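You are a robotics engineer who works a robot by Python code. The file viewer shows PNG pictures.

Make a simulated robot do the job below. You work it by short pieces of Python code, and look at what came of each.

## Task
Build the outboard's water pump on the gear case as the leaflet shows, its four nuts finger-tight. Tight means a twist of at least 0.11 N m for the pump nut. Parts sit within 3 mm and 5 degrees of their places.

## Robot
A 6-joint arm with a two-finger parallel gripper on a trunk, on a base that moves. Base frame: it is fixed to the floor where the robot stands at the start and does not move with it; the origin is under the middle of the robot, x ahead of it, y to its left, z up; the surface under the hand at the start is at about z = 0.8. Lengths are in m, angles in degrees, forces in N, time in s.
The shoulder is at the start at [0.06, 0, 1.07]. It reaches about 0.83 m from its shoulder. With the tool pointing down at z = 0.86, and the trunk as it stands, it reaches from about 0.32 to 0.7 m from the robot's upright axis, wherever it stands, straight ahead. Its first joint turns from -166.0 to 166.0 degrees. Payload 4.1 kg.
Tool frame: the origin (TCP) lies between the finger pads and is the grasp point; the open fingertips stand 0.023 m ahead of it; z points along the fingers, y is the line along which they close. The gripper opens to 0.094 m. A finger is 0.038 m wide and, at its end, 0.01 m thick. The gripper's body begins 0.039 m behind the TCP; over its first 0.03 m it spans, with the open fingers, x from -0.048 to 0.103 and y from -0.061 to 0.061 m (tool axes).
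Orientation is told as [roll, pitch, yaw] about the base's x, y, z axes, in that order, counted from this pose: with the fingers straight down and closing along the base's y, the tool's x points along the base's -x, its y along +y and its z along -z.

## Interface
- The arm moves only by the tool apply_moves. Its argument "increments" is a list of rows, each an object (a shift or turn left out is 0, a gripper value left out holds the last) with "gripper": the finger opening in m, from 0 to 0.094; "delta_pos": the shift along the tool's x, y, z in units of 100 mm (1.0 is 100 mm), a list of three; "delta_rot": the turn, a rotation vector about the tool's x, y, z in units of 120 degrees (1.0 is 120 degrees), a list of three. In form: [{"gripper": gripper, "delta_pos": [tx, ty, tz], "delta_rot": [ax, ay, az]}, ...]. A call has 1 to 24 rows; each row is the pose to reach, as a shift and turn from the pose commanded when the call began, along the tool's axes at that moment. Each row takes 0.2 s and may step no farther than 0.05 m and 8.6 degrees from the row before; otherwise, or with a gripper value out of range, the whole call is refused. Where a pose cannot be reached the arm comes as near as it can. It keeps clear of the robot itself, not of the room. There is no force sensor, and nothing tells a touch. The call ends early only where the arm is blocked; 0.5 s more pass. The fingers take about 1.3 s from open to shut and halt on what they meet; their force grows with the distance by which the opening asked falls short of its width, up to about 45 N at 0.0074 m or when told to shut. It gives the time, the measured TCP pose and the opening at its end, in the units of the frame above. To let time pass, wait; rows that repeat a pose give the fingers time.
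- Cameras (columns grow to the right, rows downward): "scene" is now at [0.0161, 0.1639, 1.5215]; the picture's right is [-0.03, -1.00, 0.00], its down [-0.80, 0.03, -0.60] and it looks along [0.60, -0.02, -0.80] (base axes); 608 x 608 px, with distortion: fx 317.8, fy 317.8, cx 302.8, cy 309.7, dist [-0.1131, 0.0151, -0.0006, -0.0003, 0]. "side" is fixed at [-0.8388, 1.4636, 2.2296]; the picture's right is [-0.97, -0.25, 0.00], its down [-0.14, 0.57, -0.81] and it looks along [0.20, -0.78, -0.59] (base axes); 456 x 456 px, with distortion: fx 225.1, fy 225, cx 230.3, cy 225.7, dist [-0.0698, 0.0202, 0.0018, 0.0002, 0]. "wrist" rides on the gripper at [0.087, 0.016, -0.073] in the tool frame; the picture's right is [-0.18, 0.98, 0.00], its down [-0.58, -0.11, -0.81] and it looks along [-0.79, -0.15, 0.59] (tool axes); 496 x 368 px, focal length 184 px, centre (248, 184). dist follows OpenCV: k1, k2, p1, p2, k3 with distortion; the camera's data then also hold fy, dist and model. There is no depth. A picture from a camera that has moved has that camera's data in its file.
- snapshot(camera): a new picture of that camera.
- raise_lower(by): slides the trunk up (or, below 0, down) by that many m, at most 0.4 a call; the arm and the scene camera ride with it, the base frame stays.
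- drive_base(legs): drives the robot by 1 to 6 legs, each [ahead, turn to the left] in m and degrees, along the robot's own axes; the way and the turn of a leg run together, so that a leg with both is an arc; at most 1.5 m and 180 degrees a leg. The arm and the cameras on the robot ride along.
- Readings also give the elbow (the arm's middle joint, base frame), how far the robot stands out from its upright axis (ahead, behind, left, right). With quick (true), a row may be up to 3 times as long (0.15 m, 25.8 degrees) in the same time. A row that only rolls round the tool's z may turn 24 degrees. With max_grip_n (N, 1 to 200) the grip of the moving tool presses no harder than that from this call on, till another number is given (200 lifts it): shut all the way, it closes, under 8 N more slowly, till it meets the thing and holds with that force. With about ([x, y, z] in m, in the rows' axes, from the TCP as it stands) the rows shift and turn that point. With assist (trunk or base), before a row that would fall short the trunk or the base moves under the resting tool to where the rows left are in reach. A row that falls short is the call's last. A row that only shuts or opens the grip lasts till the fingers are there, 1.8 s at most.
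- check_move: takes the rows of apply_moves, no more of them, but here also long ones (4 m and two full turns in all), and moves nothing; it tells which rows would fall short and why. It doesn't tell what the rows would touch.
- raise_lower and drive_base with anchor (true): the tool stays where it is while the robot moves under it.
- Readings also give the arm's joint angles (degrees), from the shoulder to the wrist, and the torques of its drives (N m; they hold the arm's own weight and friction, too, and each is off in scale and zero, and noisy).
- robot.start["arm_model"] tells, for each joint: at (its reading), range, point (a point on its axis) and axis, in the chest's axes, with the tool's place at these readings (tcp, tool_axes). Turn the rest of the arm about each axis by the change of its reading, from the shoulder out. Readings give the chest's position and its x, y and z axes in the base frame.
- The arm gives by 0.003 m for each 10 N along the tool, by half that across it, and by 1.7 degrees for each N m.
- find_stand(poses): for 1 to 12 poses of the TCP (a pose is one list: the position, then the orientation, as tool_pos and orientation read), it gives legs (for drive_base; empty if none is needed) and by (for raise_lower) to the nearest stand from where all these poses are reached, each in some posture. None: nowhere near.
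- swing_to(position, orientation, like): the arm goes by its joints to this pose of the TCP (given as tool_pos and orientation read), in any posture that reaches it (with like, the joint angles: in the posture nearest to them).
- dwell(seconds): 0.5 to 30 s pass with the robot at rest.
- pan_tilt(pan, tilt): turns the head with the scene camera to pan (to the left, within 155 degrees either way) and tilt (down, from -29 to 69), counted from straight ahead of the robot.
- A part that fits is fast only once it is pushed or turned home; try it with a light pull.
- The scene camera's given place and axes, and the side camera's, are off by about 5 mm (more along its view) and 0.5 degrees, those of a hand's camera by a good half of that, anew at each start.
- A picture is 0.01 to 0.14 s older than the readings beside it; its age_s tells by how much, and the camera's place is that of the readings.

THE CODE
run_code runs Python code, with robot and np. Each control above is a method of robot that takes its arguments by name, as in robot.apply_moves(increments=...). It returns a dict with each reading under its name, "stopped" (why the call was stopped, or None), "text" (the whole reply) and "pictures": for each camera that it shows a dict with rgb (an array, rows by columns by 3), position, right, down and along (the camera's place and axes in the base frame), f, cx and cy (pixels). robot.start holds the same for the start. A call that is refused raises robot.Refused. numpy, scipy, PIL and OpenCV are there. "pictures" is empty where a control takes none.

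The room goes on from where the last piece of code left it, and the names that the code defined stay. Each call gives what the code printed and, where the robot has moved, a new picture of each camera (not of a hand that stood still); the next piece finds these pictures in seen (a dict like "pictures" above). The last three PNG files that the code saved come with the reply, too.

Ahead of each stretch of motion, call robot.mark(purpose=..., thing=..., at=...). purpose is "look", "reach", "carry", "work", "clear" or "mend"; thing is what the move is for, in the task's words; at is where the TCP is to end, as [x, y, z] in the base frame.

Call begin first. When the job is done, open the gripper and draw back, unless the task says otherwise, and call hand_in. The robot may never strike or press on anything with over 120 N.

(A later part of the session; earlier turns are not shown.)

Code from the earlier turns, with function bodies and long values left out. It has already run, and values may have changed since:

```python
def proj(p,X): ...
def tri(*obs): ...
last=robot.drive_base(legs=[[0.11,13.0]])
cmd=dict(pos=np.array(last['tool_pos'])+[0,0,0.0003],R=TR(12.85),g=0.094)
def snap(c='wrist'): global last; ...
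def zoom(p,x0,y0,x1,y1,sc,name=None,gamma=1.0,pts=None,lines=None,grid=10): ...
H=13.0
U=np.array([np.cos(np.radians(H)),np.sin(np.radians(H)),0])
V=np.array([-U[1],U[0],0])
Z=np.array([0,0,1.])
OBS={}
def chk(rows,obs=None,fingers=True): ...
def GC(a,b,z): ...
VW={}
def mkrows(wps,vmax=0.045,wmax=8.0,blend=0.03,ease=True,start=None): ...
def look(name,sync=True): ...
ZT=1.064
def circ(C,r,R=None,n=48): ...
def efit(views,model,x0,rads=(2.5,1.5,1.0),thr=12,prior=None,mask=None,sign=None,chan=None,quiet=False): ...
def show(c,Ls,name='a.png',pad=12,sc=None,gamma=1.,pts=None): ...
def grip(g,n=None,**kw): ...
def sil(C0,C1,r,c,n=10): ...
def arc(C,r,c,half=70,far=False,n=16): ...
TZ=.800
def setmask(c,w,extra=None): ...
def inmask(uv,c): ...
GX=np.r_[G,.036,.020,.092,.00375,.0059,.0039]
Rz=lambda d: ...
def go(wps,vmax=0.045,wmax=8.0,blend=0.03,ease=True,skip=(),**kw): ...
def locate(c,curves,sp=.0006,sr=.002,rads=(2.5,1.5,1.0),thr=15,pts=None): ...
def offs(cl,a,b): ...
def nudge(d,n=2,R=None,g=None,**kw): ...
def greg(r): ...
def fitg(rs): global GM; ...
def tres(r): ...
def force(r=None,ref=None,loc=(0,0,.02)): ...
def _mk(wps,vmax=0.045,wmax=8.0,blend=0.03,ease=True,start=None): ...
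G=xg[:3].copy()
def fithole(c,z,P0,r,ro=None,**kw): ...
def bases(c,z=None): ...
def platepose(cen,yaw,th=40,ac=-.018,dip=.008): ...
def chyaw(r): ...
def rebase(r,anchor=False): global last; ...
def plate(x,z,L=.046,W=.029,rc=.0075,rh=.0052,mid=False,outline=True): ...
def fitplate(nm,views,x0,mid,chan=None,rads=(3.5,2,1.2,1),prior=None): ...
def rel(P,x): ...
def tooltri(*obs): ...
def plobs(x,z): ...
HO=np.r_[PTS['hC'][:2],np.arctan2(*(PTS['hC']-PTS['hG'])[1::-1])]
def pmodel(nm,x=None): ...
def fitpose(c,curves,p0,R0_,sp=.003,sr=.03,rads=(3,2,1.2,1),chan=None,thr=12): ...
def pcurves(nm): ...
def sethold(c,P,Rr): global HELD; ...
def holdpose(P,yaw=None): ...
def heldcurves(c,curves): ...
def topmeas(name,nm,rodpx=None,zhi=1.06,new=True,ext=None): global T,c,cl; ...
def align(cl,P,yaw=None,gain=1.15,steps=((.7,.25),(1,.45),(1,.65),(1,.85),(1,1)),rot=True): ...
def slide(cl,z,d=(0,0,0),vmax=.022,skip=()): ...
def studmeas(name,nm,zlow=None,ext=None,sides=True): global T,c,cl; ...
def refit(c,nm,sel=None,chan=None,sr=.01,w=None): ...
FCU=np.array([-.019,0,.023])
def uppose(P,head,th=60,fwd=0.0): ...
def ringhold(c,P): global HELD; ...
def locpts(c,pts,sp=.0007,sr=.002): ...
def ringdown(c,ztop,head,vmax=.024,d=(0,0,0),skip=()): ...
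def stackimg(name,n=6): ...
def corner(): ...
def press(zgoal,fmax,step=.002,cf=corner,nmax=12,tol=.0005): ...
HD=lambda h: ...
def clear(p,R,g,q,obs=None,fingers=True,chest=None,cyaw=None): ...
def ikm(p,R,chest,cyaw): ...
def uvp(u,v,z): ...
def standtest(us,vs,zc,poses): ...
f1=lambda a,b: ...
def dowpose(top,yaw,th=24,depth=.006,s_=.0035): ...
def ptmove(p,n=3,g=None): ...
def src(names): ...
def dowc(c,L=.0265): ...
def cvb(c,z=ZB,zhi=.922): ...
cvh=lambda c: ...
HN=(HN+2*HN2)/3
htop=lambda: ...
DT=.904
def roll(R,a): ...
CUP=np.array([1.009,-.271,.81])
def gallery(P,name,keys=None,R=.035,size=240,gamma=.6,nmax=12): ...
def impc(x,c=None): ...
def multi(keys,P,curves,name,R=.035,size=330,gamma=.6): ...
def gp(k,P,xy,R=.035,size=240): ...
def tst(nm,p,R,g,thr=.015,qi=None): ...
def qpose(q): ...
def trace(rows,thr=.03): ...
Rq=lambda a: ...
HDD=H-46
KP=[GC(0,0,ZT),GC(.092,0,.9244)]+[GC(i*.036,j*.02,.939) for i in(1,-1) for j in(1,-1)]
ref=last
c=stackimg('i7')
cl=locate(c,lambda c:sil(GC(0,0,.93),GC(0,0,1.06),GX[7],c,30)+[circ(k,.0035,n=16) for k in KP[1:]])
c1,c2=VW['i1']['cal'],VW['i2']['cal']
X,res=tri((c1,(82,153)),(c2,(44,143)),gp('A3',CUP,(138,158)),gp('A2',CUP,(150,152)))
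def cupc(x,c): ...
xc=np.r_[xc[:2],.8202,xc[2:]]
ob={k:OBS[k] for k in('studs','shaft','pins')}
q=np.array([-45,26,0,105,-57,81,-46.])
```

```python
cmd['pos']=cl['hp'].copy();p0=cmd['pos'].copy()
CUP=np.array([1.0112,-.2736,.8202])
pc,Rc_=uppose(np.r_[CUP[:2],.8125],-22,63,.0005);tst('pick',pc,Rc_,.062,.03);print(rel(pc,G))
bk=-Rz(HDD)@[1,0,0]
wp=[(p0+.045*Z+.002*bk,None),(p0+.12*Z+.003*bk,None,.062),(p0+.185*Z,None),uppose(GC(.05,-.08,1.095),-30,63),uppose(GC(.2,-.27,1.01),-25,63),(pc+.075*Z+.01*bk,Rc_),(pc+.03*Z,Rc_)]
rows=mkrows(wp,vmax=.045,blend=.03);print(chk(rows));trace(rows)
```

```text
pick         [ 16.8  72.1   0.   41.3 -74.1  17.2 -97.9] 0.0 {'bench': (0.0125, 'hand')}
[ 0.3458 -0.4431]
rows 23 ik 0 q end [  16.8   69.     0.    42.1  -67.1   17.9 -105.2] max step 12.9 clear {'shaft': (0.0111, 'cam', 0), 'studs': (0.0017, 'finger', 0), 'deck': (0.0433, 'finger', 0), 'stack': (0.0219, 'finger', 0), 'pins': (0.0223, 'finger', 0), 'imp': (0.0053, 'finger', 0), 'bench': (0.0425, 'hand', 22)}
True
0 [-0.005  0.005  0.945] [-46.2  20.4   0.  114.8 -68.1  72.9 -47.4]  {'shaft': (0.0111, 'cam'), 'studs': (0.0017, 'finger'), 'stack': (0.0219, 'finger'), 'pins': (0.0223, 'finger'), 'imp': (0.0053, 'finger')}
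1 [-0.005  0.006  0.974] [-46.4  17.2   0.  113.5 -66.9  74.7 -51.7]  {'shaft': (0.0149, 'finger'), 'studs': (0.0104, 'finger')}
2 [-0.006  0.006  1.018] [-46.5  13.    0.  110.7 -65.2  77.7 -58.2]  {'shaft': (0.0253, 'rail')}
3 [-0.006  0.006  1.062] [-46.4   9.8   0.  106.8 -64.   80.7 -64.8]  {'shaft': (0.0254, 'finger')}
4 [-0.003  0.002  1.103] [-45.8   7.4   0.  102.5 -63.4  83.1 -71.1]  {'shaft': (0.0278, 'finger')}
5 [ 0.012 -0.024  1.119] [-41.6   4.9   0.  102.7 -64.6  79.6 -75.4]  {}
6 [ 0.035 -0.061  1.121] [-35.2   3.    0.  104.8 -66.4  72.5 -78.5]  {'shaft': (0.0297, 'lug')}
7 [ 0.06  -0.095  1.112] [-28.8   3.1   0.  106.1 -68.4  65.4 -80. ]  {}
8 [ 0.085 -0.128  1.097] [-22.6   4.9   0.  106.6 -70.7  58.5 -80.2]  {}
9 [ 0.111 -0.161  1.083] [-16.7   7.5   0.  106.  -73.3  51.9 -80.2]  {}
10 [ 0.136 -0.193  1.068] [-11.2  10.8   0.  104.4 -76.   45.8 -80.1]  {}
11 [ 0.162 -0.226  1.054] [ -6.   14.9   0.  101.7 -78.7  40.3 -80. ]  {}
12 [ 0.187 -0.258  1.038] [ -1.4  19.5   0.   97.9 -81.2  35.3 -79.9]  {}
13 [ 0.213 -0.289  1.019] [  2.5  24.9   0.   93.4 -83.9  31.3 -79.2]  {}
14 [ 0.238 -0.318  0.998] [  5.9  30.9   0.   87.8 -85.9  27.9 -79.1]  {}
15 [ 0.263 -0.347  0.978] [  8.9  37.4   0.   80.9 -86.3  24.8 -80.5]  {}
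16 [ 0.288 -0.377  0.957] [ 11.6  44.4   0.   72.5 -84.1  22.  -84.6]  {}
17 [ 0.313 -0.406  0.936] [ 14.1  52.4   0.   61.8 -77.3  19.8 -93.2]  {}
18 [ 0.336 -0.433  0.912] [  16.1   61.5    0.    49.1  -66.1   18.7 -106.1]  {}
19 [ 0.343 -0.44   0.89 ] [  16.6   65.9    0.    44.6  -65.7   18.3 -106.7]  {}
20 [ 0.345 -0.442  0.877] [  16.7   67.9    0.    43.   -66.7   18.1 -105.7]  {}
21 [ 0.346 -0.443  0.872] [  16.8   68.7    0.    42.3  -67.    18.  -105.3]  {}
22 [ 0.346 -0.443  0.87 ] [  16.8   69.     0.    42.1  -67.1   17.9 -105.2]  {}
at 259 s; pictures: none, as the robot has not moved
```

```python
pc,Rc_=uppose(np.r_[CUP[:2],.8125],-28,63,.0005);qq=tst('pick',pc,Rc_,.062,.03)
assert qq[3]>25 and qq[5]>20
wp[3:]=[uppose(GC(.05,-.08,1.097),-32,63),uppose(GC(.2,-.27,1.01),-30,63),(pc+.075*Z+.01*bk,Rc_),(pc+.025*Z,Rc_)]
robot.mark(purpose='reach',thing='cup',at=[float(x) for x in pc])
go(wp,vmax=.045,blend=.03)
c=look('c1',sync='pos');c=stackimg('c1')
P,r=fithole(c,.8202,CUP,.0064,.0238,rads=(4,2,1));print(P,r)
show(c,[circ(P,r[0]),circ(P,r[1])],'a.png',pad=25,gamma=.8)
sc=snap('scene');zoom(sc,255,220,325,330,9,'b.png')
```

```text
pick         [ 15.3  74.8   0.   36.  -70.4  24.5 -98.9] 0.0 {'bench': (0.0125, 'hand')}
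rows 23 ik 0 q end [  15.3   72.1    0.    36.9  -66.8   25.2 -102.9] max step 13.2 clear {'tube': (0.0489, 'elbow', 22), 'shaft': (0.0111, 'cam', 0), 'studs': (0.001, 'finger', 0), 'deck': (0.0434, 'finger', 0), 'stack': (0.022, 'finger', 0), 'pins': (0.0223, 'finger', 0), 'imp': (0.0054, 'finger', 0), 'bench': (0.0375, 'hand', 22)}
t 264.3 cmd [ 1.0012 -0.2683  0.8649] err mm [-1.2 -0.9 -2.4] deg [ 0.   0.3 -0.3] w 0.0622 tau [-1.36, -25.27, 0.08, -8.07, -0.57, -0.08, 0.14] chest z 0.9596 stopped None
look c1 true-cmd mm [-0.8 -1.4 -1.9] deg [ 0.03  0.23 -0.2 ]
fit [1.01306, -0.27308, 0.00683, 0.02362] n 97 med px 0.18 sd mm [0.06 0.06 0.06 0.06]
[ 1.0131 -0.2731  0.8202] [0.0068 0.0236]
show a.png origin 199 118 sc 8
at 264 s; pictures: scene, wrist, side, a.png, b.png
```

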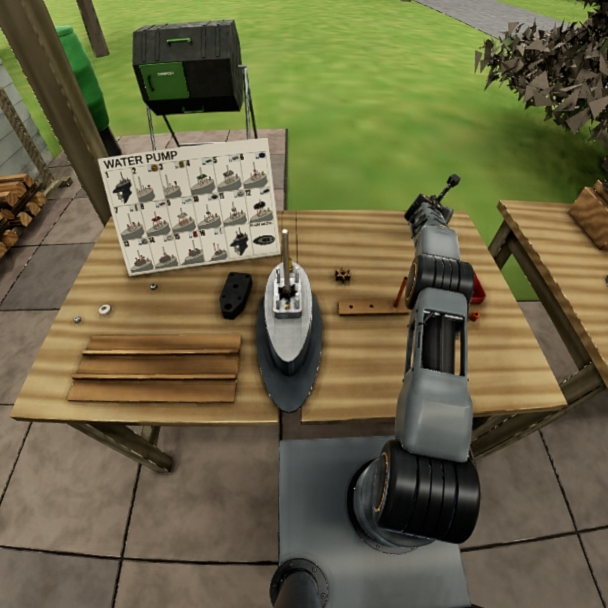

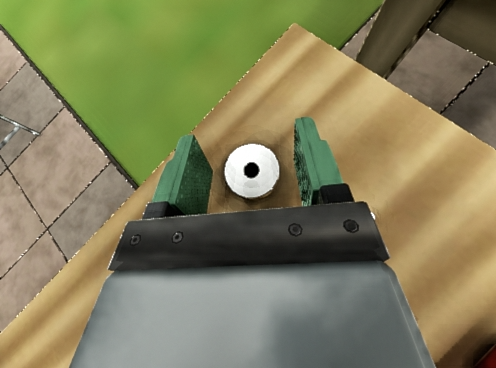

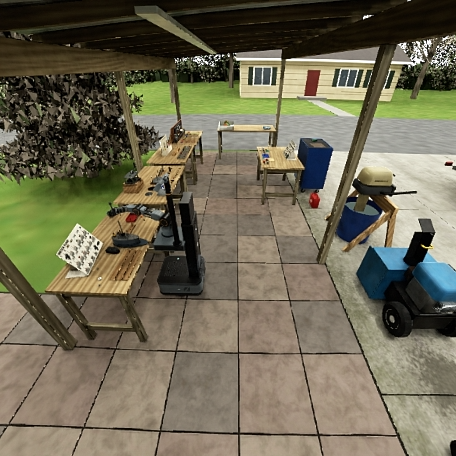

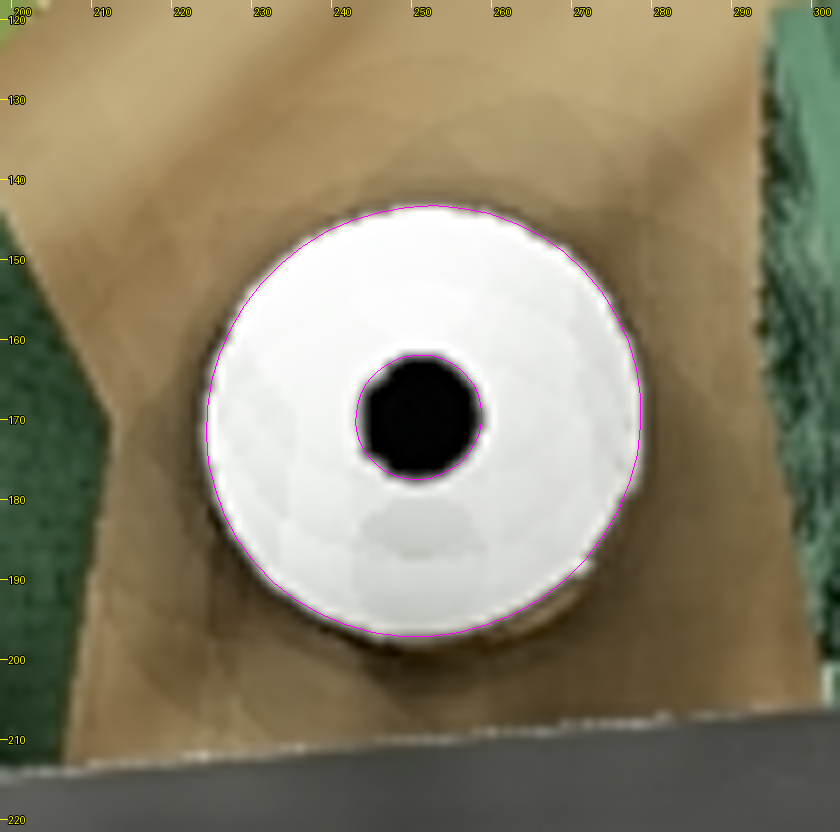

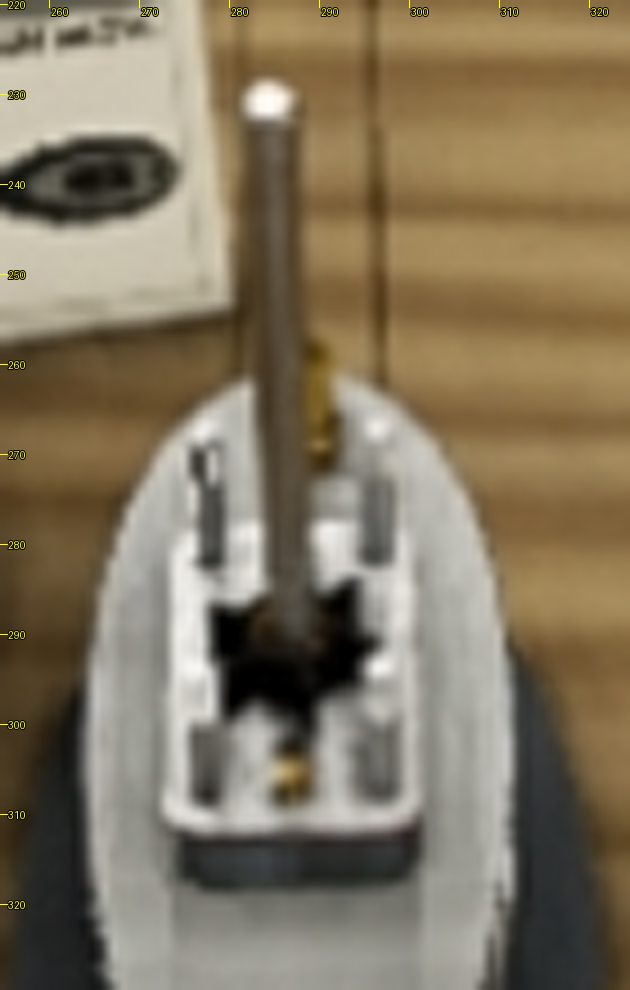

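```python
pc,Rc_=uppose(np.r_[P[:2],.8125],-28,63,.0005)
ref=last
go([(pc+.01*Z,Rc_),(pc,Rc_)],vmax=.012);F=force(ref=ref);print(corner())
grip(0,28);F=force(ref=ref)
c=look('c2',sync='pos');c=stackimg('c2')
P2,r=fithole(c,.8202,P,.0068);print(P2,r,c['hp']+c['hR']@FCU)
ringhold(c,P2);print('corner',Rz(28)@(c['hp']+c['hR']@FCU-P2))
show(c,[circ(P2,r[0]),(circ(P2,.0236),1)],'a.png',pad=25,gamma=.8)
```

```text
rows 4 ik 0 q end [  15.3   75.6    0.    34.4  -68.9   24.9 -100.5] max step 1.9 clear {'tube': (0.0287, 'elbow', 3), 'bench': (0.0125, 'hand', 3)}
t 265.5 cmd [ 1.003  -0.2677  0.8399] err mm [1.2 0.2 0.3] deg [ 0.   0.3 -0.3] w 0.0622 tau [-1.28, -25.35, -0.01, -8.44, -0.58, -0.14, 0.12] chest z 0.9596 stopped None
force U,V,Z [-1.   0.5  0. ] tau res [ 0.08  0.12 -0.37 -0.01 -0.06 -0.02]
[ 1.0145 -0.2731  0.8128]
t 266.8 cmd [ 1.003  -0.2677  0.8399] err mm [0.2 1.2 0.3] deg [ 0.1  0.3 -0.3] w 0.0469 tau [-1.2, -25.14, -0.07, -8.36, -0.47, -0.2, 0.07] chest z 0.9596 stopped None
force U,V,Z [-1.8  0.8  0.6] tau res [ 0.16  0.33 -0.29  0.1  -0.12 -0.07]
look c2 true-cmd mm [0.3 0.7 0.8] deg [ 0.04  0.23 -0.24]
fit [1.0124, -0.27219, 0.00689] n 47 med px 0.1 sd mm [0.06 0.06 0.04]
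[ 1.0124 -0.2722  0.8202] [0.0069] [ 1.0137 -0.2727  0.8133]
ring in hand [-0.0134  0.0002  0.0186]
corner [ 0.0014  0.0002 -0.0069]
show a.png origin 195 110 sc 7
at 267 s; pictures: scene, wrist, side, a.png
```

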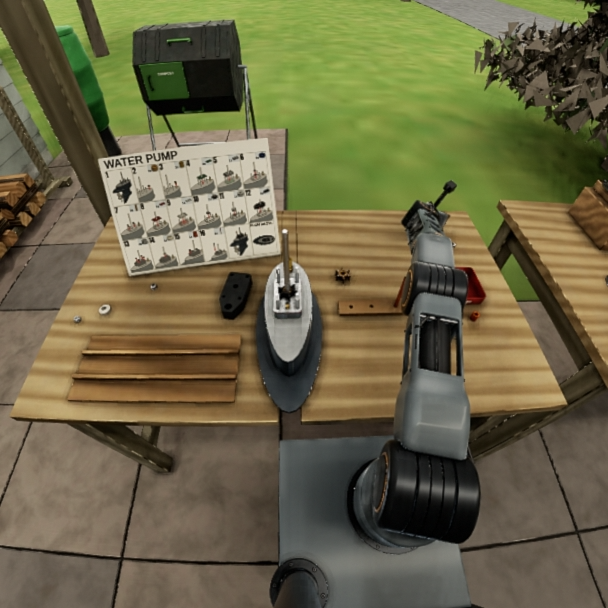

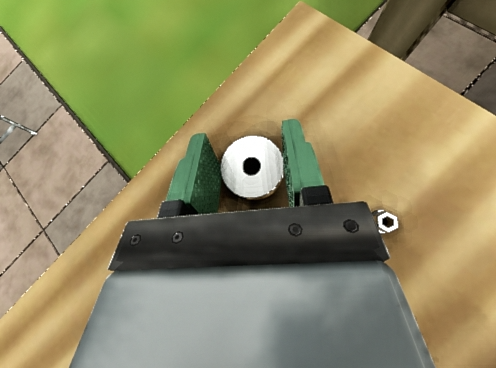

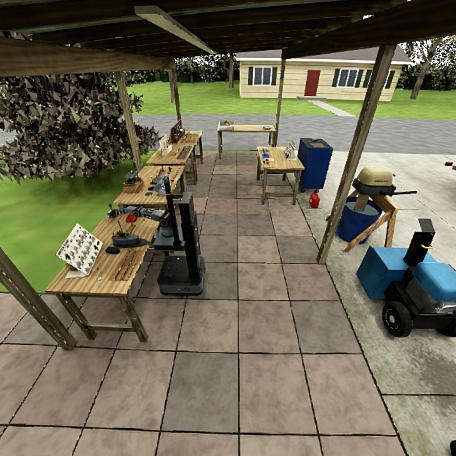

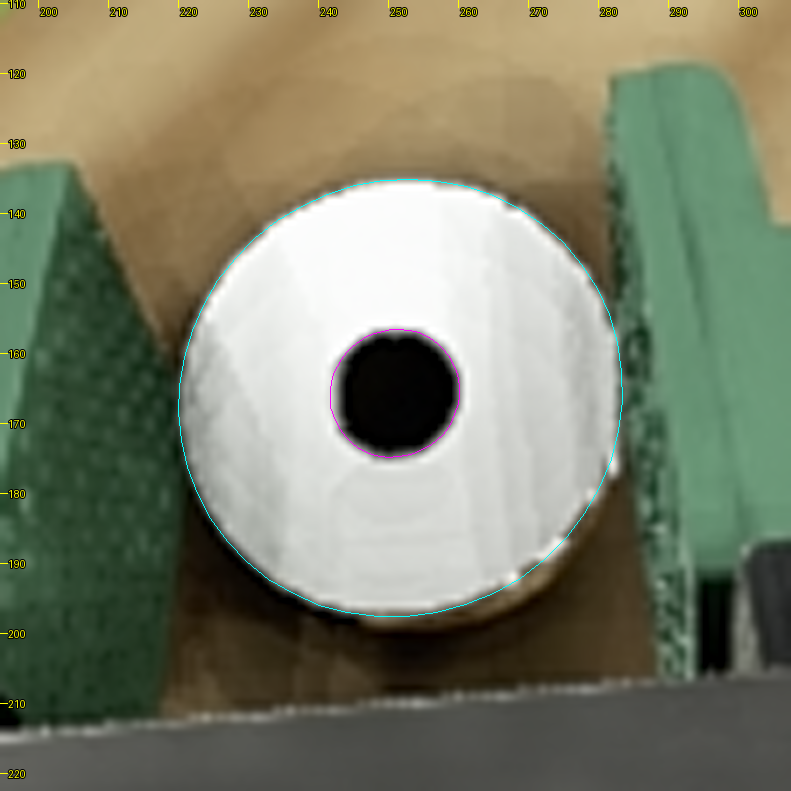

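```python
for z in(.919,.922,.925):
    print(z,[(ph,[round(clear(*holdpose(GC(0,0,z),H-ph),g,q,ob)['studs'][0]*1000,1) for g in(.0469,.051)]) for ph in(50,52,53,54,55,56)])
HDD=H-53.5;p0=cmd['pos'].copy()
robot.mark(purpose='carry',thing='cup',at=[float(x) for x in holdpose(GC(0,0,.922),HDD)[0]])
wp=[(p0+.045*Z,None),holdpose(GC(.29,-.38,.96),-30),holdpose(GC(.12,-.17,1.10),-36),holdpose(GC(.03,-.045,1.108),HDD),holdpose(GC(0,0,1.102),HDD),holdpose(GC(0,0,1.076),HDD)]
go(wp,vmax=.045,blend=.025)
c=look('c3',sync=False);c=stackimg('c3')
T=offs(c,0,0);P3,r=fithole(c,T[2],T,.0068);print('in-hand shift',P3-T)
zoom(c,200,115,310,215,9,'a.png',gamma=.6,pts=proj(c,KP),lines=[(proj(c,circ(GC(0,0,ZT),.0035)),1),(proj(c,circ(T,.0068)),0),(proj(c,circ(T,.0236)),0)])
```

```text
0.919 [(50, [-0.6, -1.6]), (52, [-0.3, -0.7]), (53, [0.1, -0.6]), (54, [0.7, -0.4]), (55, [1.2, -0.3]), (56, [0.8, 0.2])]
0.922 [(50, [-0.3, -1.1]), (52, [0.9, -0.8]), (53, [1.5, -0.2]), (54, [1.7, 0.4]), (55, [1.5, 1.0]), (56, [0.8, 1.6])]
0.925 [(50, [0.9, -0.6]), (52, [1.4, 0.6]), (53, [1.9, 1.2]), (54, [2.2, 1.5]), (55, [1.5, 1.5]), (56, [0.8, 1.6])]
rows 20 ik 0 q end [-46.4  11.8   0.   98.1 -60.9  90.  -67.6] max step 13.5 clear {'tube': (0.0382, 'elbow', 0), 'shaft': (0.0185, 'finger', 19), 'bench': (0.0268, 'hand', 0)}
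t 271.2 cmd [0.5584 0.0942 1.0965] err mm [-1.3  1.3  0.6] deg [ 0.1 -0.2 -0.2] w 0.0469 tau [-1.07, -12.39, -0.02, -7.29, -1.11, 0.41, 0.09] chest z 0.9596 stopped None
look c3 true-cmd mm [-1.4 -0.   1.2] deg [ 0.14 -0.14 -0.15]
held point z 1.0772  off mm U -1.29 V 0.31
fit [0.56464, 0.0874, 0.0066] n 45 med px 0.08 sd mm [0.06 0.06 0.04]
in-hand shift [-0.0003 -0.      0.    ]
at 271 s; pictures: scene, wrist, side, a.png
```

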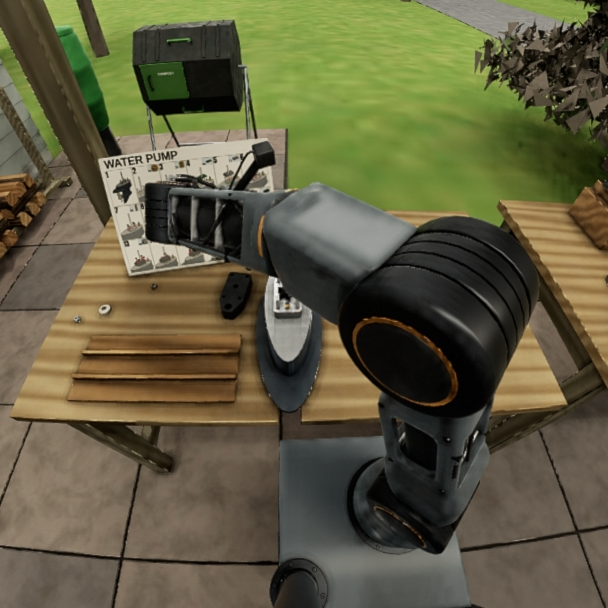

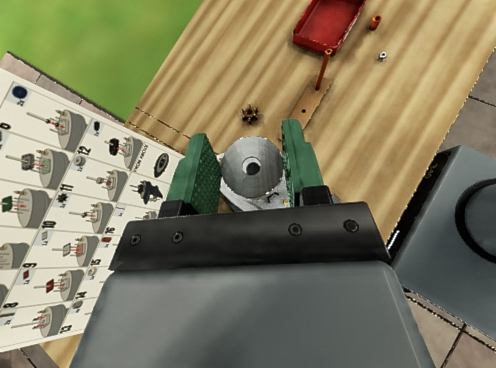

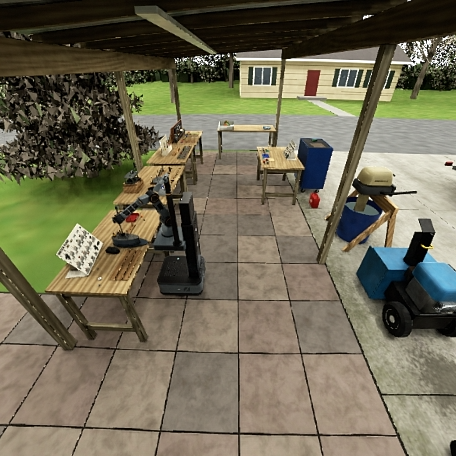

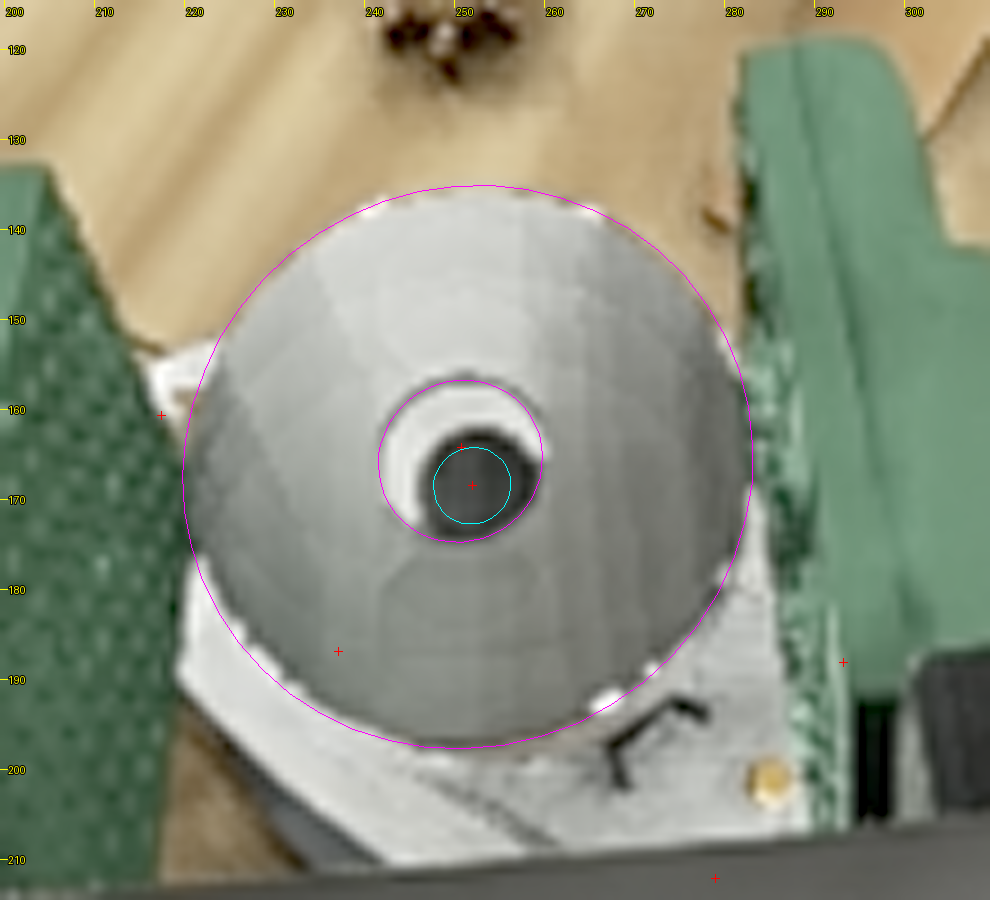

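```python
cl=locpts(c,[(GC(0,0,1.0615),(253.0,169.0)),(np.r_[HN[:2],DT],(284.9,201.0))]);T=offs(cl,0,0)
ref=last
align(cl,GC(0,0,1.056),rot=False,gain=1.0,steps=((.6,.08),(1,.2),(1,.38),(1,.58),(1,.8),(1,1)));F=force(ref=ref)
c=look('c4',sync=False);T=offs(c,0,0);P3,r=fithole(c,T[2],T,.0236);print('in-hand shift',P3-T,r)
zoom(c,200,115,310,215,9,'a.png',gamma=.6,pts=proj(c,KP),lines=[(proj(c,circ(GC(0,0,ZT),.0035)),1),(proj(c,circ(T,.0236)),0)])
```

```text
locpts d mm [-0.04  0.4   0.43] deg [-0.    0.13 -0.  ] res px [-0.3 -0.1  0.4  0.3]
held point z 1.0777  off mm U -1.29 V 0.72
t 272.8 cmd [0.5585 0.0942 1.0765] err mm [0.3 0.5 0.6] deg [-0.  -0.1 -0.3] w 0.0469 tau [-1.82, -11.71, 0.07, -7.97, -1.13, -0.1, 0.19] chest z 0.9597 stopped None
force U,V,Z [-1.5 -2.6  0.4] tau res [-0.75  0.96 -0.79 -0.04 -0.55  0.1 ]
look c4 true-cmd mm [0.5 0.3 0.3] deg [ 0.   -0.09 -0.33]
held point z 1.0564  off mm U 0.54 V 0.13
fit [0.56649, 0.08755, 0.0234] n 40 med px 0.18 sd mm [0.08 0.08 0.05]
in-hand shift [-0.0003 -0.0001  0.    ] [0.0234]
at 273 s; pictures: scene, wrist, side, a.png
```

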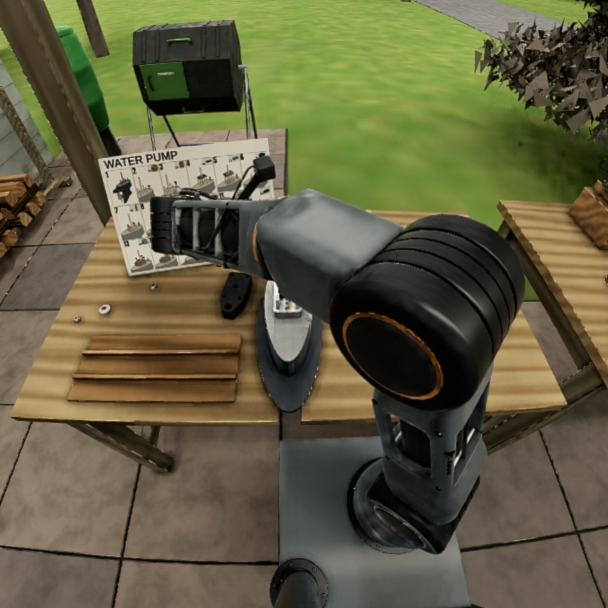

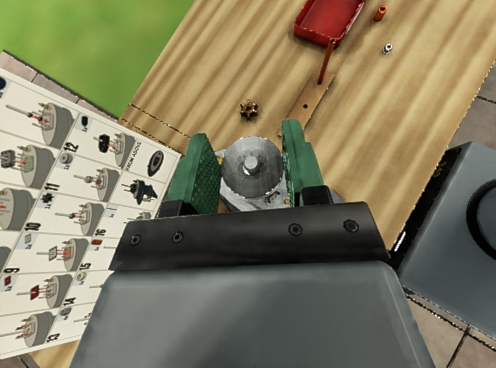

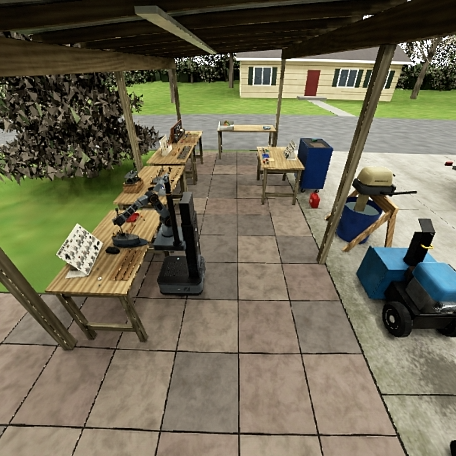

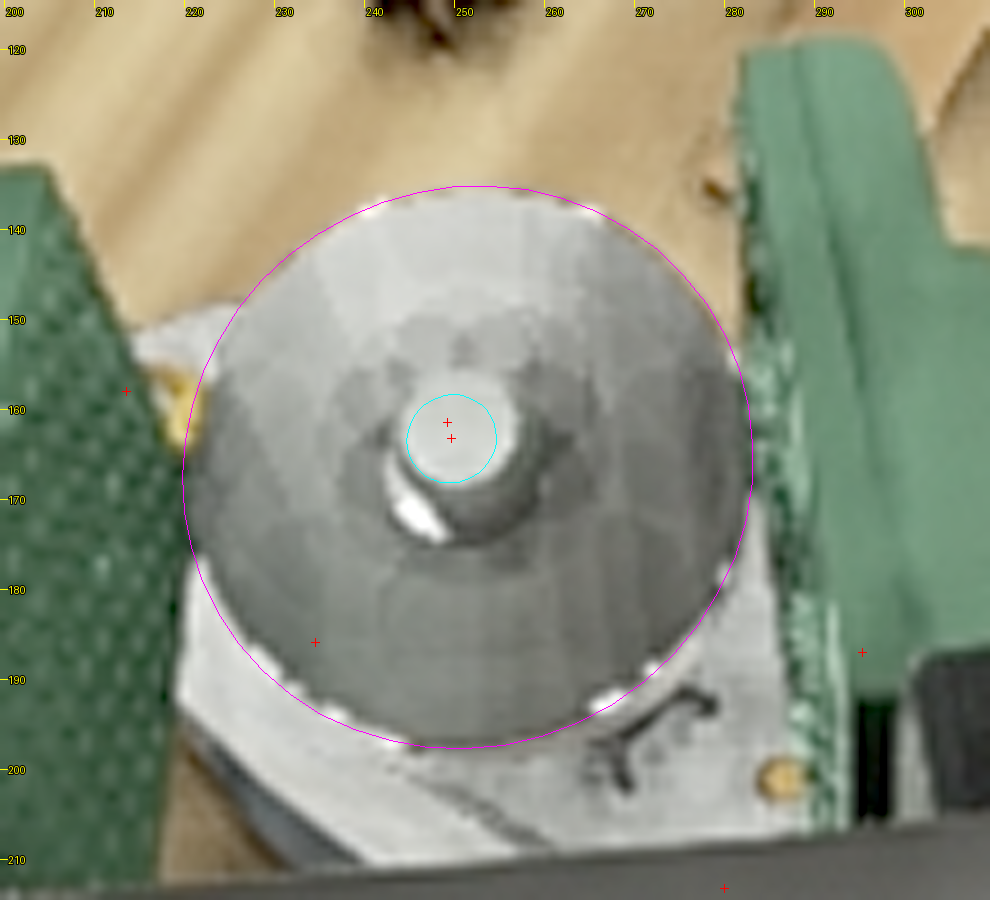

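```python
slide(c,.950,d=-.0005*U-.0005*V,vmax=.022);F=force(ref=ref)
c=look('c5',sync=False);c=stackimg('c5');setmask(c,.0469)
cl=locate(c,lambda c:sil(GC(0,0,.96),GC(0,0,1.06),GX[7],c,30)+[circ(k,.0035,n=16) for k in KP[1:2]]);T=offs(cl,0,0)
P3,r=fithole(cl,T[2],T,.0236);print('in-hand shift',P3-T,r)
zoom(cl,150,80,350,240,5,'a.png',gamma=.7,pts=proj(cl,KP[1:]),lines=[(proj(cl,circ(T,.0236)),0)])
```

```text
rows 9 ik 0 q end [-46.3  21.    0.  108.6 -62.4  80.5 -50.3] max step 3.0 clear {'shaft': (0.0174, 'finger', 0), 'studs': (0.0061, 'finger', 8), 'stack': (0.0473, 'finger', 8), 'pins': (0.0432, 'finger', 8), 'imp': (0.0307, 'finger', 8)}
t 274.8 cmd [0.5586 0.0939 0.9705] err mm [ 0.9 -1.2 -2.2] deg [ 0.1 -0.2 -0.3] w 0.0469 tau [-1.13, -14.17, 0.15, -6.45, -0.89, 0.76, 0.07] chest z 0.9596 stopped None
force U,V,Z [ 0.8  0.1 -0.5] tau res [-0.06 -0.17 -0.12  0.08  0.14 -0.02]
look c5 true-cmd mm [ 0.9 -0.7 -2. ] deg [ 0.11 -0.21 -0.19]
locate d mm [-0.25  0.68  0.23] deg [-0.11  0.    0.02] n 73 med px 0.17 sd [0.16 0.08 0.39]
held point z 0.9482  off mm U 0.73 V -0.54
fit [0.56691, 0.08688, 0.02336] n 37 med px 0.1 sd mm [0.09 0.06 0.06]
in-hand shift [-0.0002 -0.0002  0.    ] [0.0234]
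at 275 s; pictures: scene, wrist, side, a.png
```

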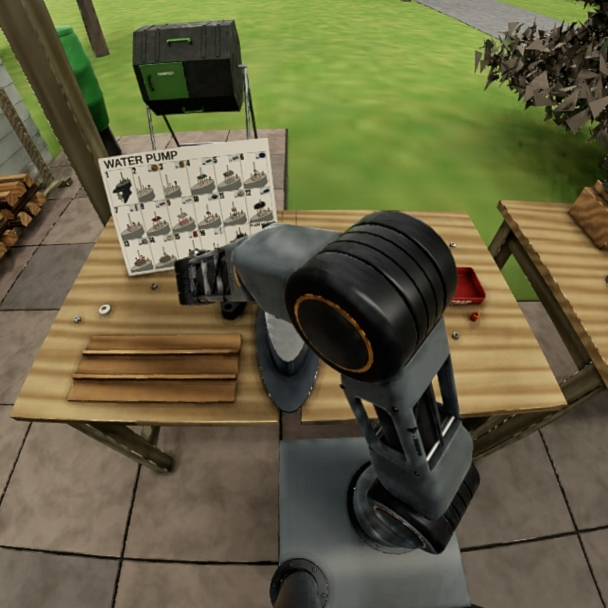

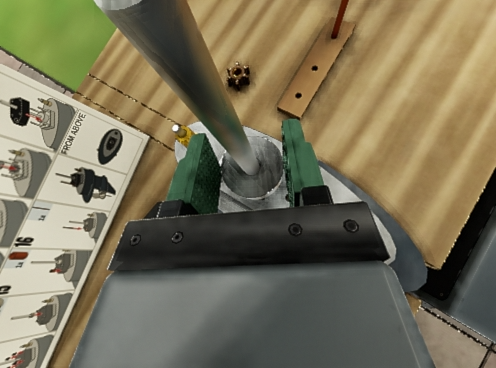

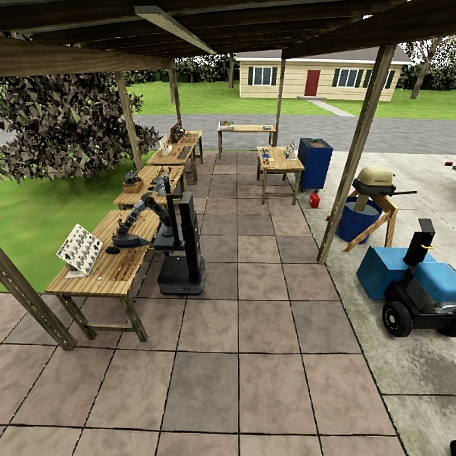

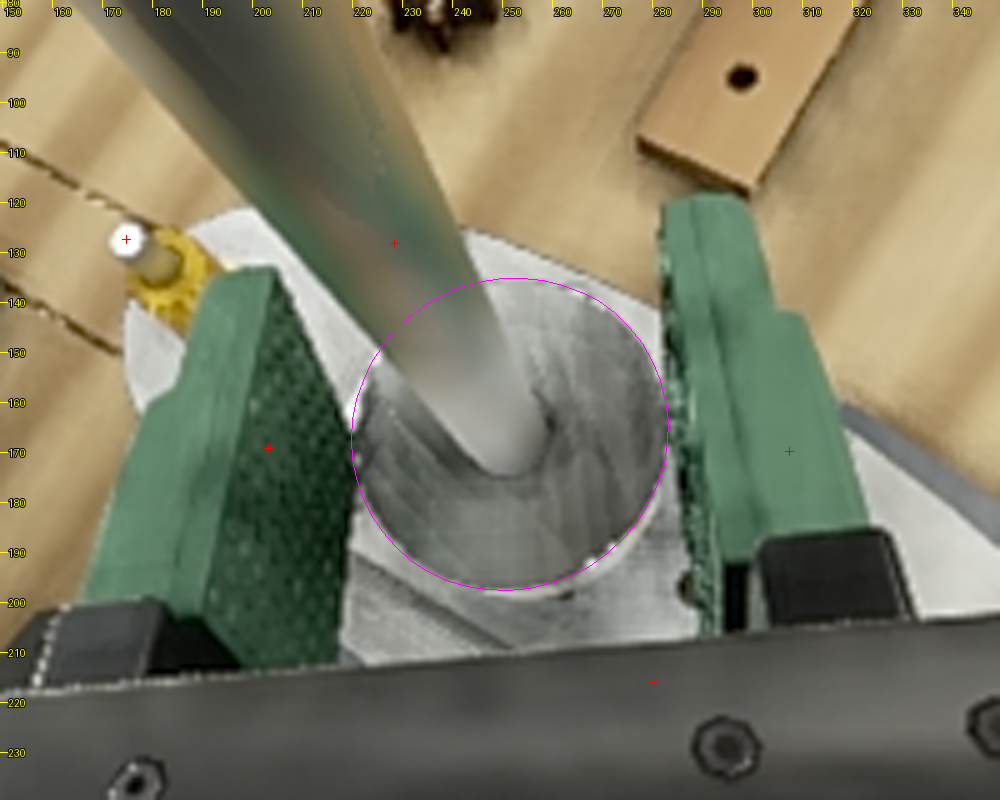

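```python
ref=last
slide(cl,.930,d=-.0005*U+.0005*V,vmax=.006,skip=('studs',));F=force(ref=ref)
if F[2]<3:
    nudge(-.007*Z,n=3);F=force(ref=ref)
c=look('c6',sync=False);c=stackimg('c6');setmask(c,.0469)
cl=locate(c,lambda c:sil(GC(0,0,.94),GC(0,0,1.06),GX[7],c,30)+[circ(k,.0035,n=16) for k in KP[1:]]);T=offs(cl,0,0)
P3,r=fithole(cl,T[2],T,.0236);print('in-hand shift',P3-T,r)
zoom(cl,150,80,350,240,5,'a.png',gamma=.7,pts=proj(cl,KP[1:]),lines=[(proj(cl,circ(T,.0236)),0)])
```

```text
rows 8 ik 0 q end [-46.4  23.1   0.  109.5 -62.9  79.1 -47.6] max step 0.6 clear {'shaft': (0.0147, 'cam', 5), 'deck': (0.0487, 'finger', 7), 'stack': (0.0273, 'finger', 7), 'pins': (0.0262, 'finger', 7), 'imp': (0.0109, 'finger', 7)}
t 276.6 cmd [0.5586 0.0943 0.9505] err mm [-0.6  0.3  0.4] deg [ 0.1 -0.2 -0.3] w 0.0469 tau [-1.18, -13.88, 0.15, -6.38, -0.87, 0.76, 0.17] chest z 0.9596 stopped None
force U,V,Z [-0.1 -0.1  0.2] tau res [-0.05  0.64 -0.1  -0.   -0.03  0.1 ]
t 277.5 cmd [0.5586 0.0943 0.9435] err mm [ 1.5 -0.5  0.7] deg [ 0.2 -0.2 -0.1] w 0.0469 tau [-1.06, -14.26, -0.23, -5.98, -0.96, 0.77, 0.14] chest z 0.9596 stopped None
force U,V,Z [-0.5  0.2  0.2] tau res [ 0.07  0.35  0.24 -0.1  -0.02  0.07]
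look c6 true-cmd mm [ 1.5 -1.4  2. ] deg [ 0.19 -0.21 -0.14]
locate d mm [-0.94  1.06 -0.67] deg [-0.16  0.07 -0.03] n 61 med px 0.18 sd [0.18 0.08 0.34]
held point z 0.9243  off mm U 0.68 V -0.42
fit [0.56659, 0.08723, 0.02318] n 36 med px 0.31 sd mm [0.08 0.11 0.07]
in-hand shift [-0.0005  0.0001  0.    ] [0.0232]
at 277 s; pictures: scene, wrist, side, a.png
```

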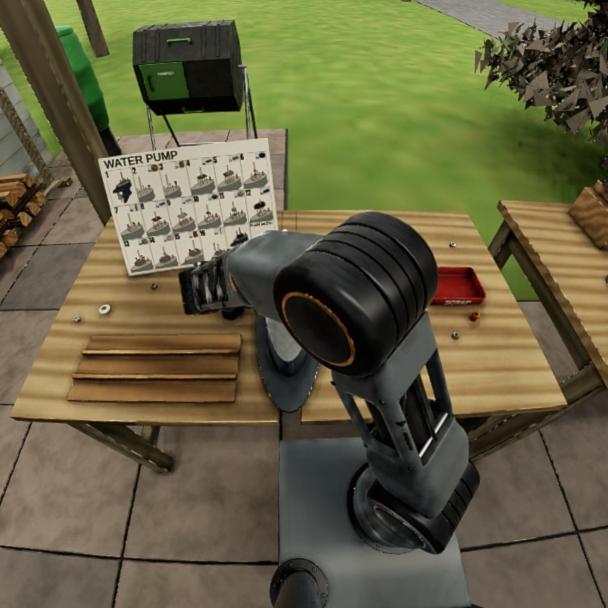

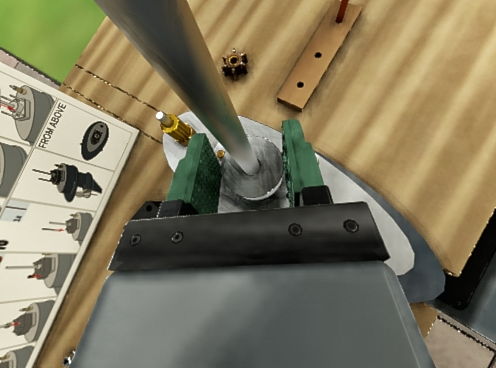

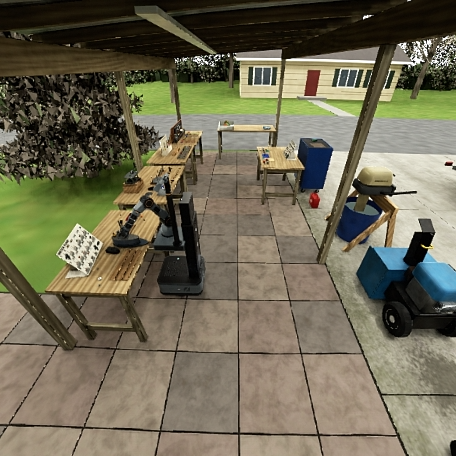

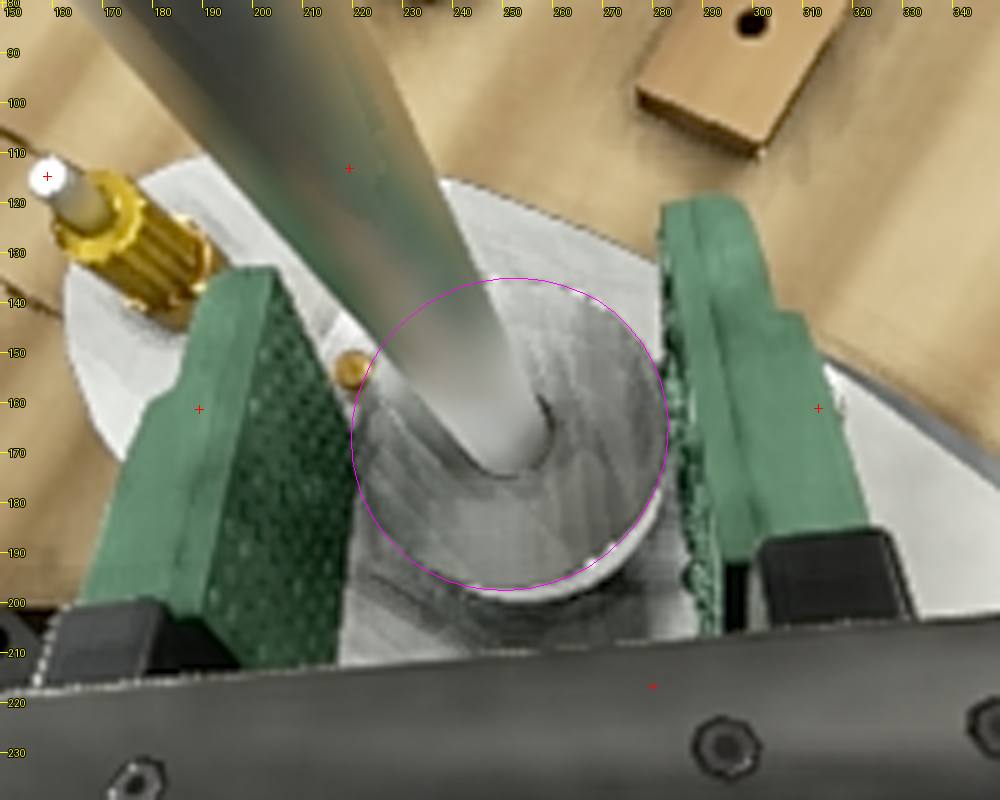

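```python
robot.mark(purpose='clear',thing='cup',at=[float(x) for x in cmd['pos']+.04*Z])
grip(.051);F=force(ref=ref)
c=look('c7',sync=False);c=stackimg('c7');setmask(c,.052)
cl=locate(c,lambda c:sil(GC(0,0,.94),GC(0,0,1.06),GX[7],c,30)+[circ(k,.0035,n=16) for k in KP[1:]])
xx=efit([cl],lambda x,c:[circ(x[:3],.0233)],GC(0,0,.916),mask=inmask);print(rel(xx,G))
zoom(cl,205,125,300,215,10,'a.png',gamma=.7,lines=[(proj(cl,circ(GC(0,0,z),.0233)),k) for z,k in((.9159,0),(.924,1))])
```

```text
t 278.2 cmd [0.5586 0.0943 0.9435] err mm [ 1.5 -0.4  0.5] deg [ 0.2 -0.1 -0.2] w 0.0511 tau [-1.05, -14.54, 0.23, -6.07, -0.79, 0.75, 0.1] chest z 0.9596 stopped None
force U,V,Z [-0.   0.2  0.5] tau res [ 0.08  0.07  0.15  0.07 -0.04  0.03]
look c7 true-cmd mm [ 1.5 -1.3  1.8] deg [ 0.2  -0.16 -0.18]
locate d mm [-0.97  1.1  -0.63] deg [-0.14  0.06 -0.  ] n 60 med px 0.16 sd [0.18 0.09 0.35]
fit [0.56641, 0.08711, 0.91818] n 33 med px 0.18 sd mm [0.12 0.1  0.41]
[ 0.     -0.0003]
at 278 s; pictures: scene, wrist, side, a.png
```

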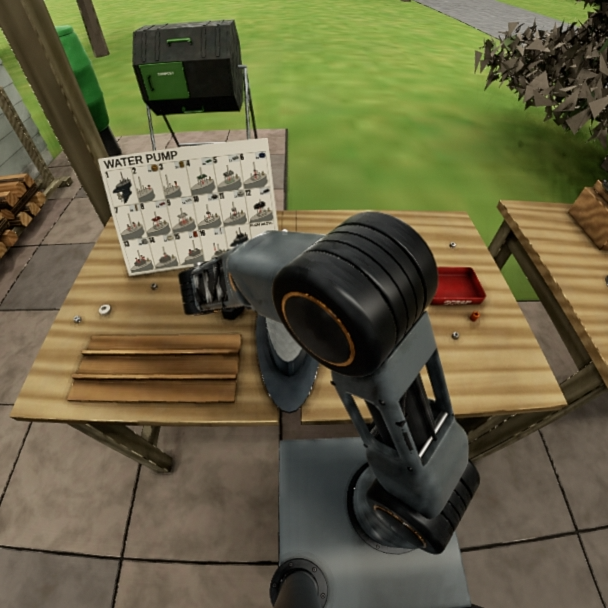

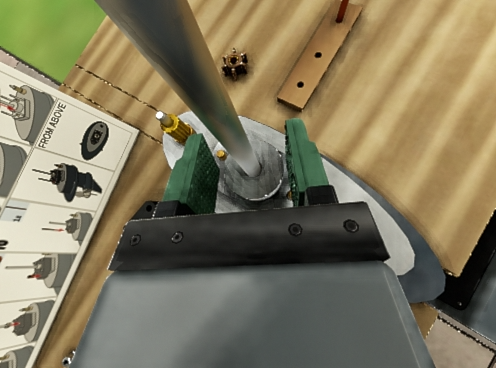

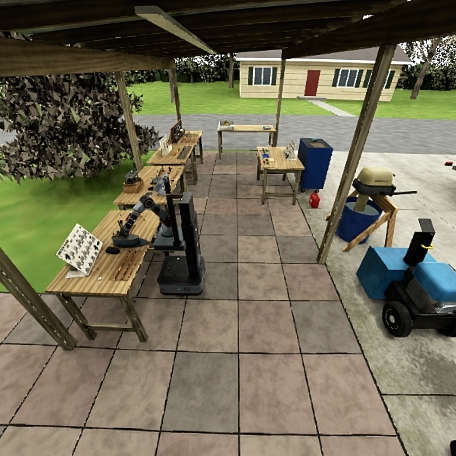

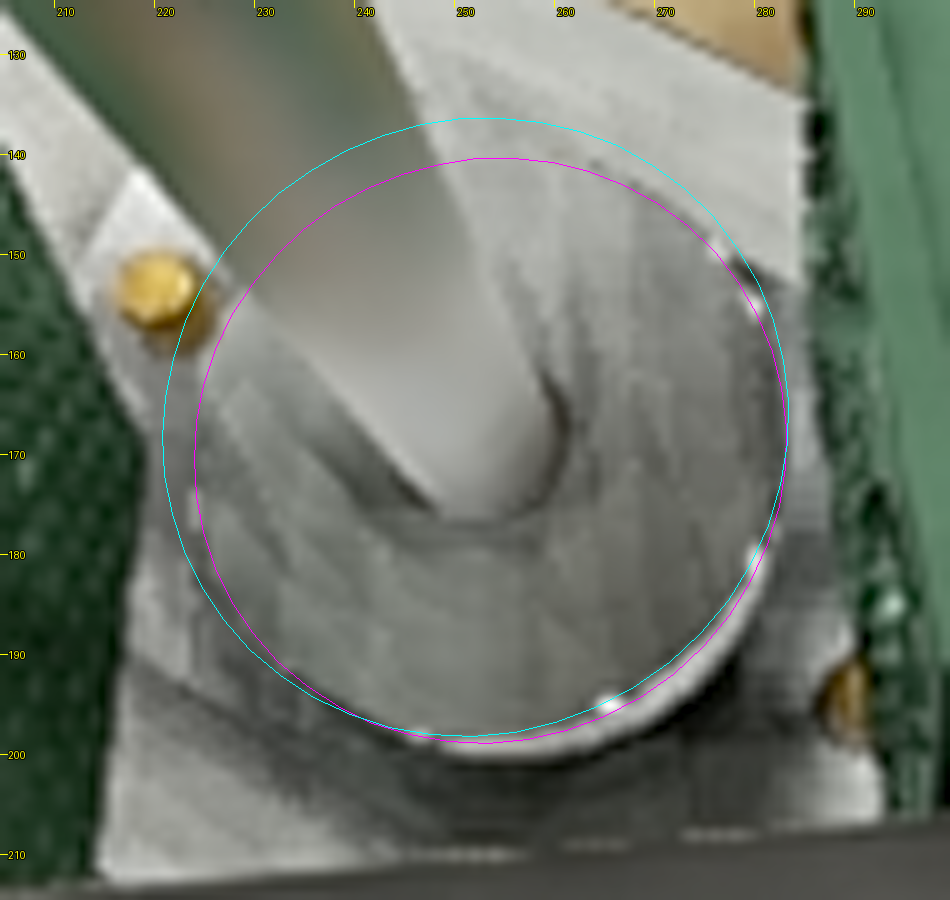

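```python
print(HO);OBS['imp']=(np.vstack([circ(GC(0,0,z),r,n=24) for z in(.90,.916) for r in(.012,.0236)]),0)
cmd['pos']=cl['hp'].copy();p0=cmd['pos'].copy()
hy=np.degrees(HO[2]) if abs(HO[2])<1 else HO[2]
HC=np.array([.6205,.2333,.830])
ph_,Rh=uppose(HC-.014*Z,2.3,58,-.012);tst('pick',ph_,Rh,.072,.03)
for z in(1.10,1.05,1.0,.95,.9257): tst('z%.3f'%z,*uppose(GC(0,0,z-.014),H,58,-.012),.058)
bk=-Rz(HDD)@[1,0,0]
wp=[(p0+.03*Z+.003*bk,None),(p0+.045*Z+.05*bk,None,.072),uppose(GC(-.03,.105,.95),-20,60),(ph_+.08*Z,Rh),(ph_+.035*Z,Rh)]
rows=mkrows(wp,vmax=.04,blend=.02);print(chk(rows));trace(rows)
```

```text
[0.6205 0.2333 0.041 ]
  pick         [-47.2  38.5   0.  103.6 -92.1  46.2 -46.4] 0.0 {'housing': (0.0029, 'lug'), 'bench': (0.016, 'hand')}
  z1.100       [ -38.4  -15.8    0.   122.4  -59.2   38.6 -104. ] 0.0 {}
  z1.050       [-38.4 -13.2   0.  129.  -70.3  34.7 -90.2] 0.0 {}
  z1.000       [-38.4  -8.9   0.  134.3 -84.5  32.6 -73.1] 0.0 {}
  z0.950       [ -38.5   -2.7    0.   138.3 -100.4   33.   -54.3] 0.0 {'studs': (0.0098, 'finger')}
  z0.926       [ -38.5    0.9    0.   139.7 -107.8   34.2  -45.4] 0.0 {'studs': (0.005, 'finger'), 'imp': (0.0068, 'finger')}
rows 13 ik 0 q end [-47.2  34.    0.  103.7 -87.9  46.2 -52.4] max step 8.8 clear {'shaft': (0.0161, 'cam', 0), 'studs': (0.0011, 'finger', 0), 'deck': (0.033, 'finger', 10), 'housing': (0.0222, 'finger', 12), 'stack': (0.0329, 'finger', 0), 'pins': (0.0311, 'finger', 0), 'imp': (0.0129, 'finger', 0)}
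True
0 [-0.006  0.009  0.956] [-46.5  22.5   0.  109.2 -62.7  79.6 -48.3]  {'shaft': (0.0161, 'cam'), 'studs': (0.0011, 'finger'), 'imp': (0.0129, 'finger')}
1 [-0.012  0.016  0.976] [-47.7  20.8   0.  107.9 -61.5  81.8 -50.6]  {'studs': (0.0094, 'finger')}
2 [-0.031  0.045  0.987] [-52.   21.2   0.  105.  -58.8  86.  -51. ]  {'studs': (0.0251, 'finger')}
3 [-0.036  0.069  0.986] [-54.8  20.8   0.  105.4 -60.3  82.8 -52.9]  {'studs': (0.0282, 'finger')}
4 [-0.038  0.092  0.982] [-56.9  20.5   0.  106.  -62.5  78.  -54.8]  {}
5 [-0.031  0.111  0.974] [-57.5  20.9   0.  106.4 -65.4  72.  -56.7]  {}
6 [0.    0.12  0.958] [-54.3  23.2   0.  105.9 -70.7  63.4 -58.6]  {}
7 [0.034 0.127 0.94 ] [-50.6  26.    0.  104.7 -76.6  54.6 -59.9]  {}
8 [0.061 0.134 0.918] [-47.4  29.2   0.  103.6 -83.1  46.7 -59.2]  {}
9 [0.064 0.134 0.897] [-47.2  31.9   0.  103.5 -85.7  46.3 -55.6]  {}
10 [0.064 0.134 0.885] [-47.2  33.3   0.  103.6 -87.2  46.2 -53.5]  {'housing': (0.0281, 'finger')}
11 [0.064 0.134 0.881] [-47.2  33.9   0.  103.7 -87.7  46.2 -52.7]  {'housing': (0.0237, 'finger')}
12 [0.064 0.134 0.879] [-47.2  34.    0.  103.7 -87.9  46.2 -52.4]  {'housing': (0.0222, 'finger')}
at 278 s; pictures: none, as the robot has not moved
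```

```python
ph_,Rh=uppose(HC-.013*Z,2.3,58,-.014)
wp[-2:]=[(ph_+.08*Z,Rh),(ph_+.032*Z,Rh)]
robot.mark(purpose='reach',thing='housing',at=[float(x) for x in ph_])
go(wp,vmax=.04,blend=.02,skip=('studs',))
c=look('h1',sync='pos');c=stackimg('h1');setmask(c,.072)
def hcurves(rc=.0068,rh=.0043): return [circ([0,0,0],rc,n=24)]+[circ([i*.036,j*.02,0],rh,n=20) for i in(1,-1) for j in(1,-1)]
show(c,[HC+L@Rz(2.3).T for L in hcurves()],'a.png',pad=35,gamma=.5)
```

```text
rows 13 ik 0 q end [-47.4  34.1   0.  104.  -88.1  46.3 -51.9] max step 9.0 clear {'shaft': (0.0161, 'cam', 0), 'deck': (0.033, 'finger', 10), 'housing': (0.0202, 'finger', 12), 'stack': (0.033, 'finger', 0), 'pins': (0.0311, 'finger', 0), 'imp': (0.0129, 'finger', 0), 'bench': (0.049, 'hand', 12)}
t 281.0 cmd [0.5971 0.2324 0.8773] err mm [-0.1 -1.4 -1.7] deg [ 0.2  0.  -0.1] w 0.0717 tau [-1.26, -16.58, -0.12, -6.07, -0.72, 0.64, 0.13] chest z 0.9596 stopped None
look h1 true-cmd mm [-0.1 -1.8 -1. ] deg [ 0.17  0.08 -0.05]
show a.png origin 186 71 sc 5
at 281 s; pictures: scene, wrist, side, a.png
```

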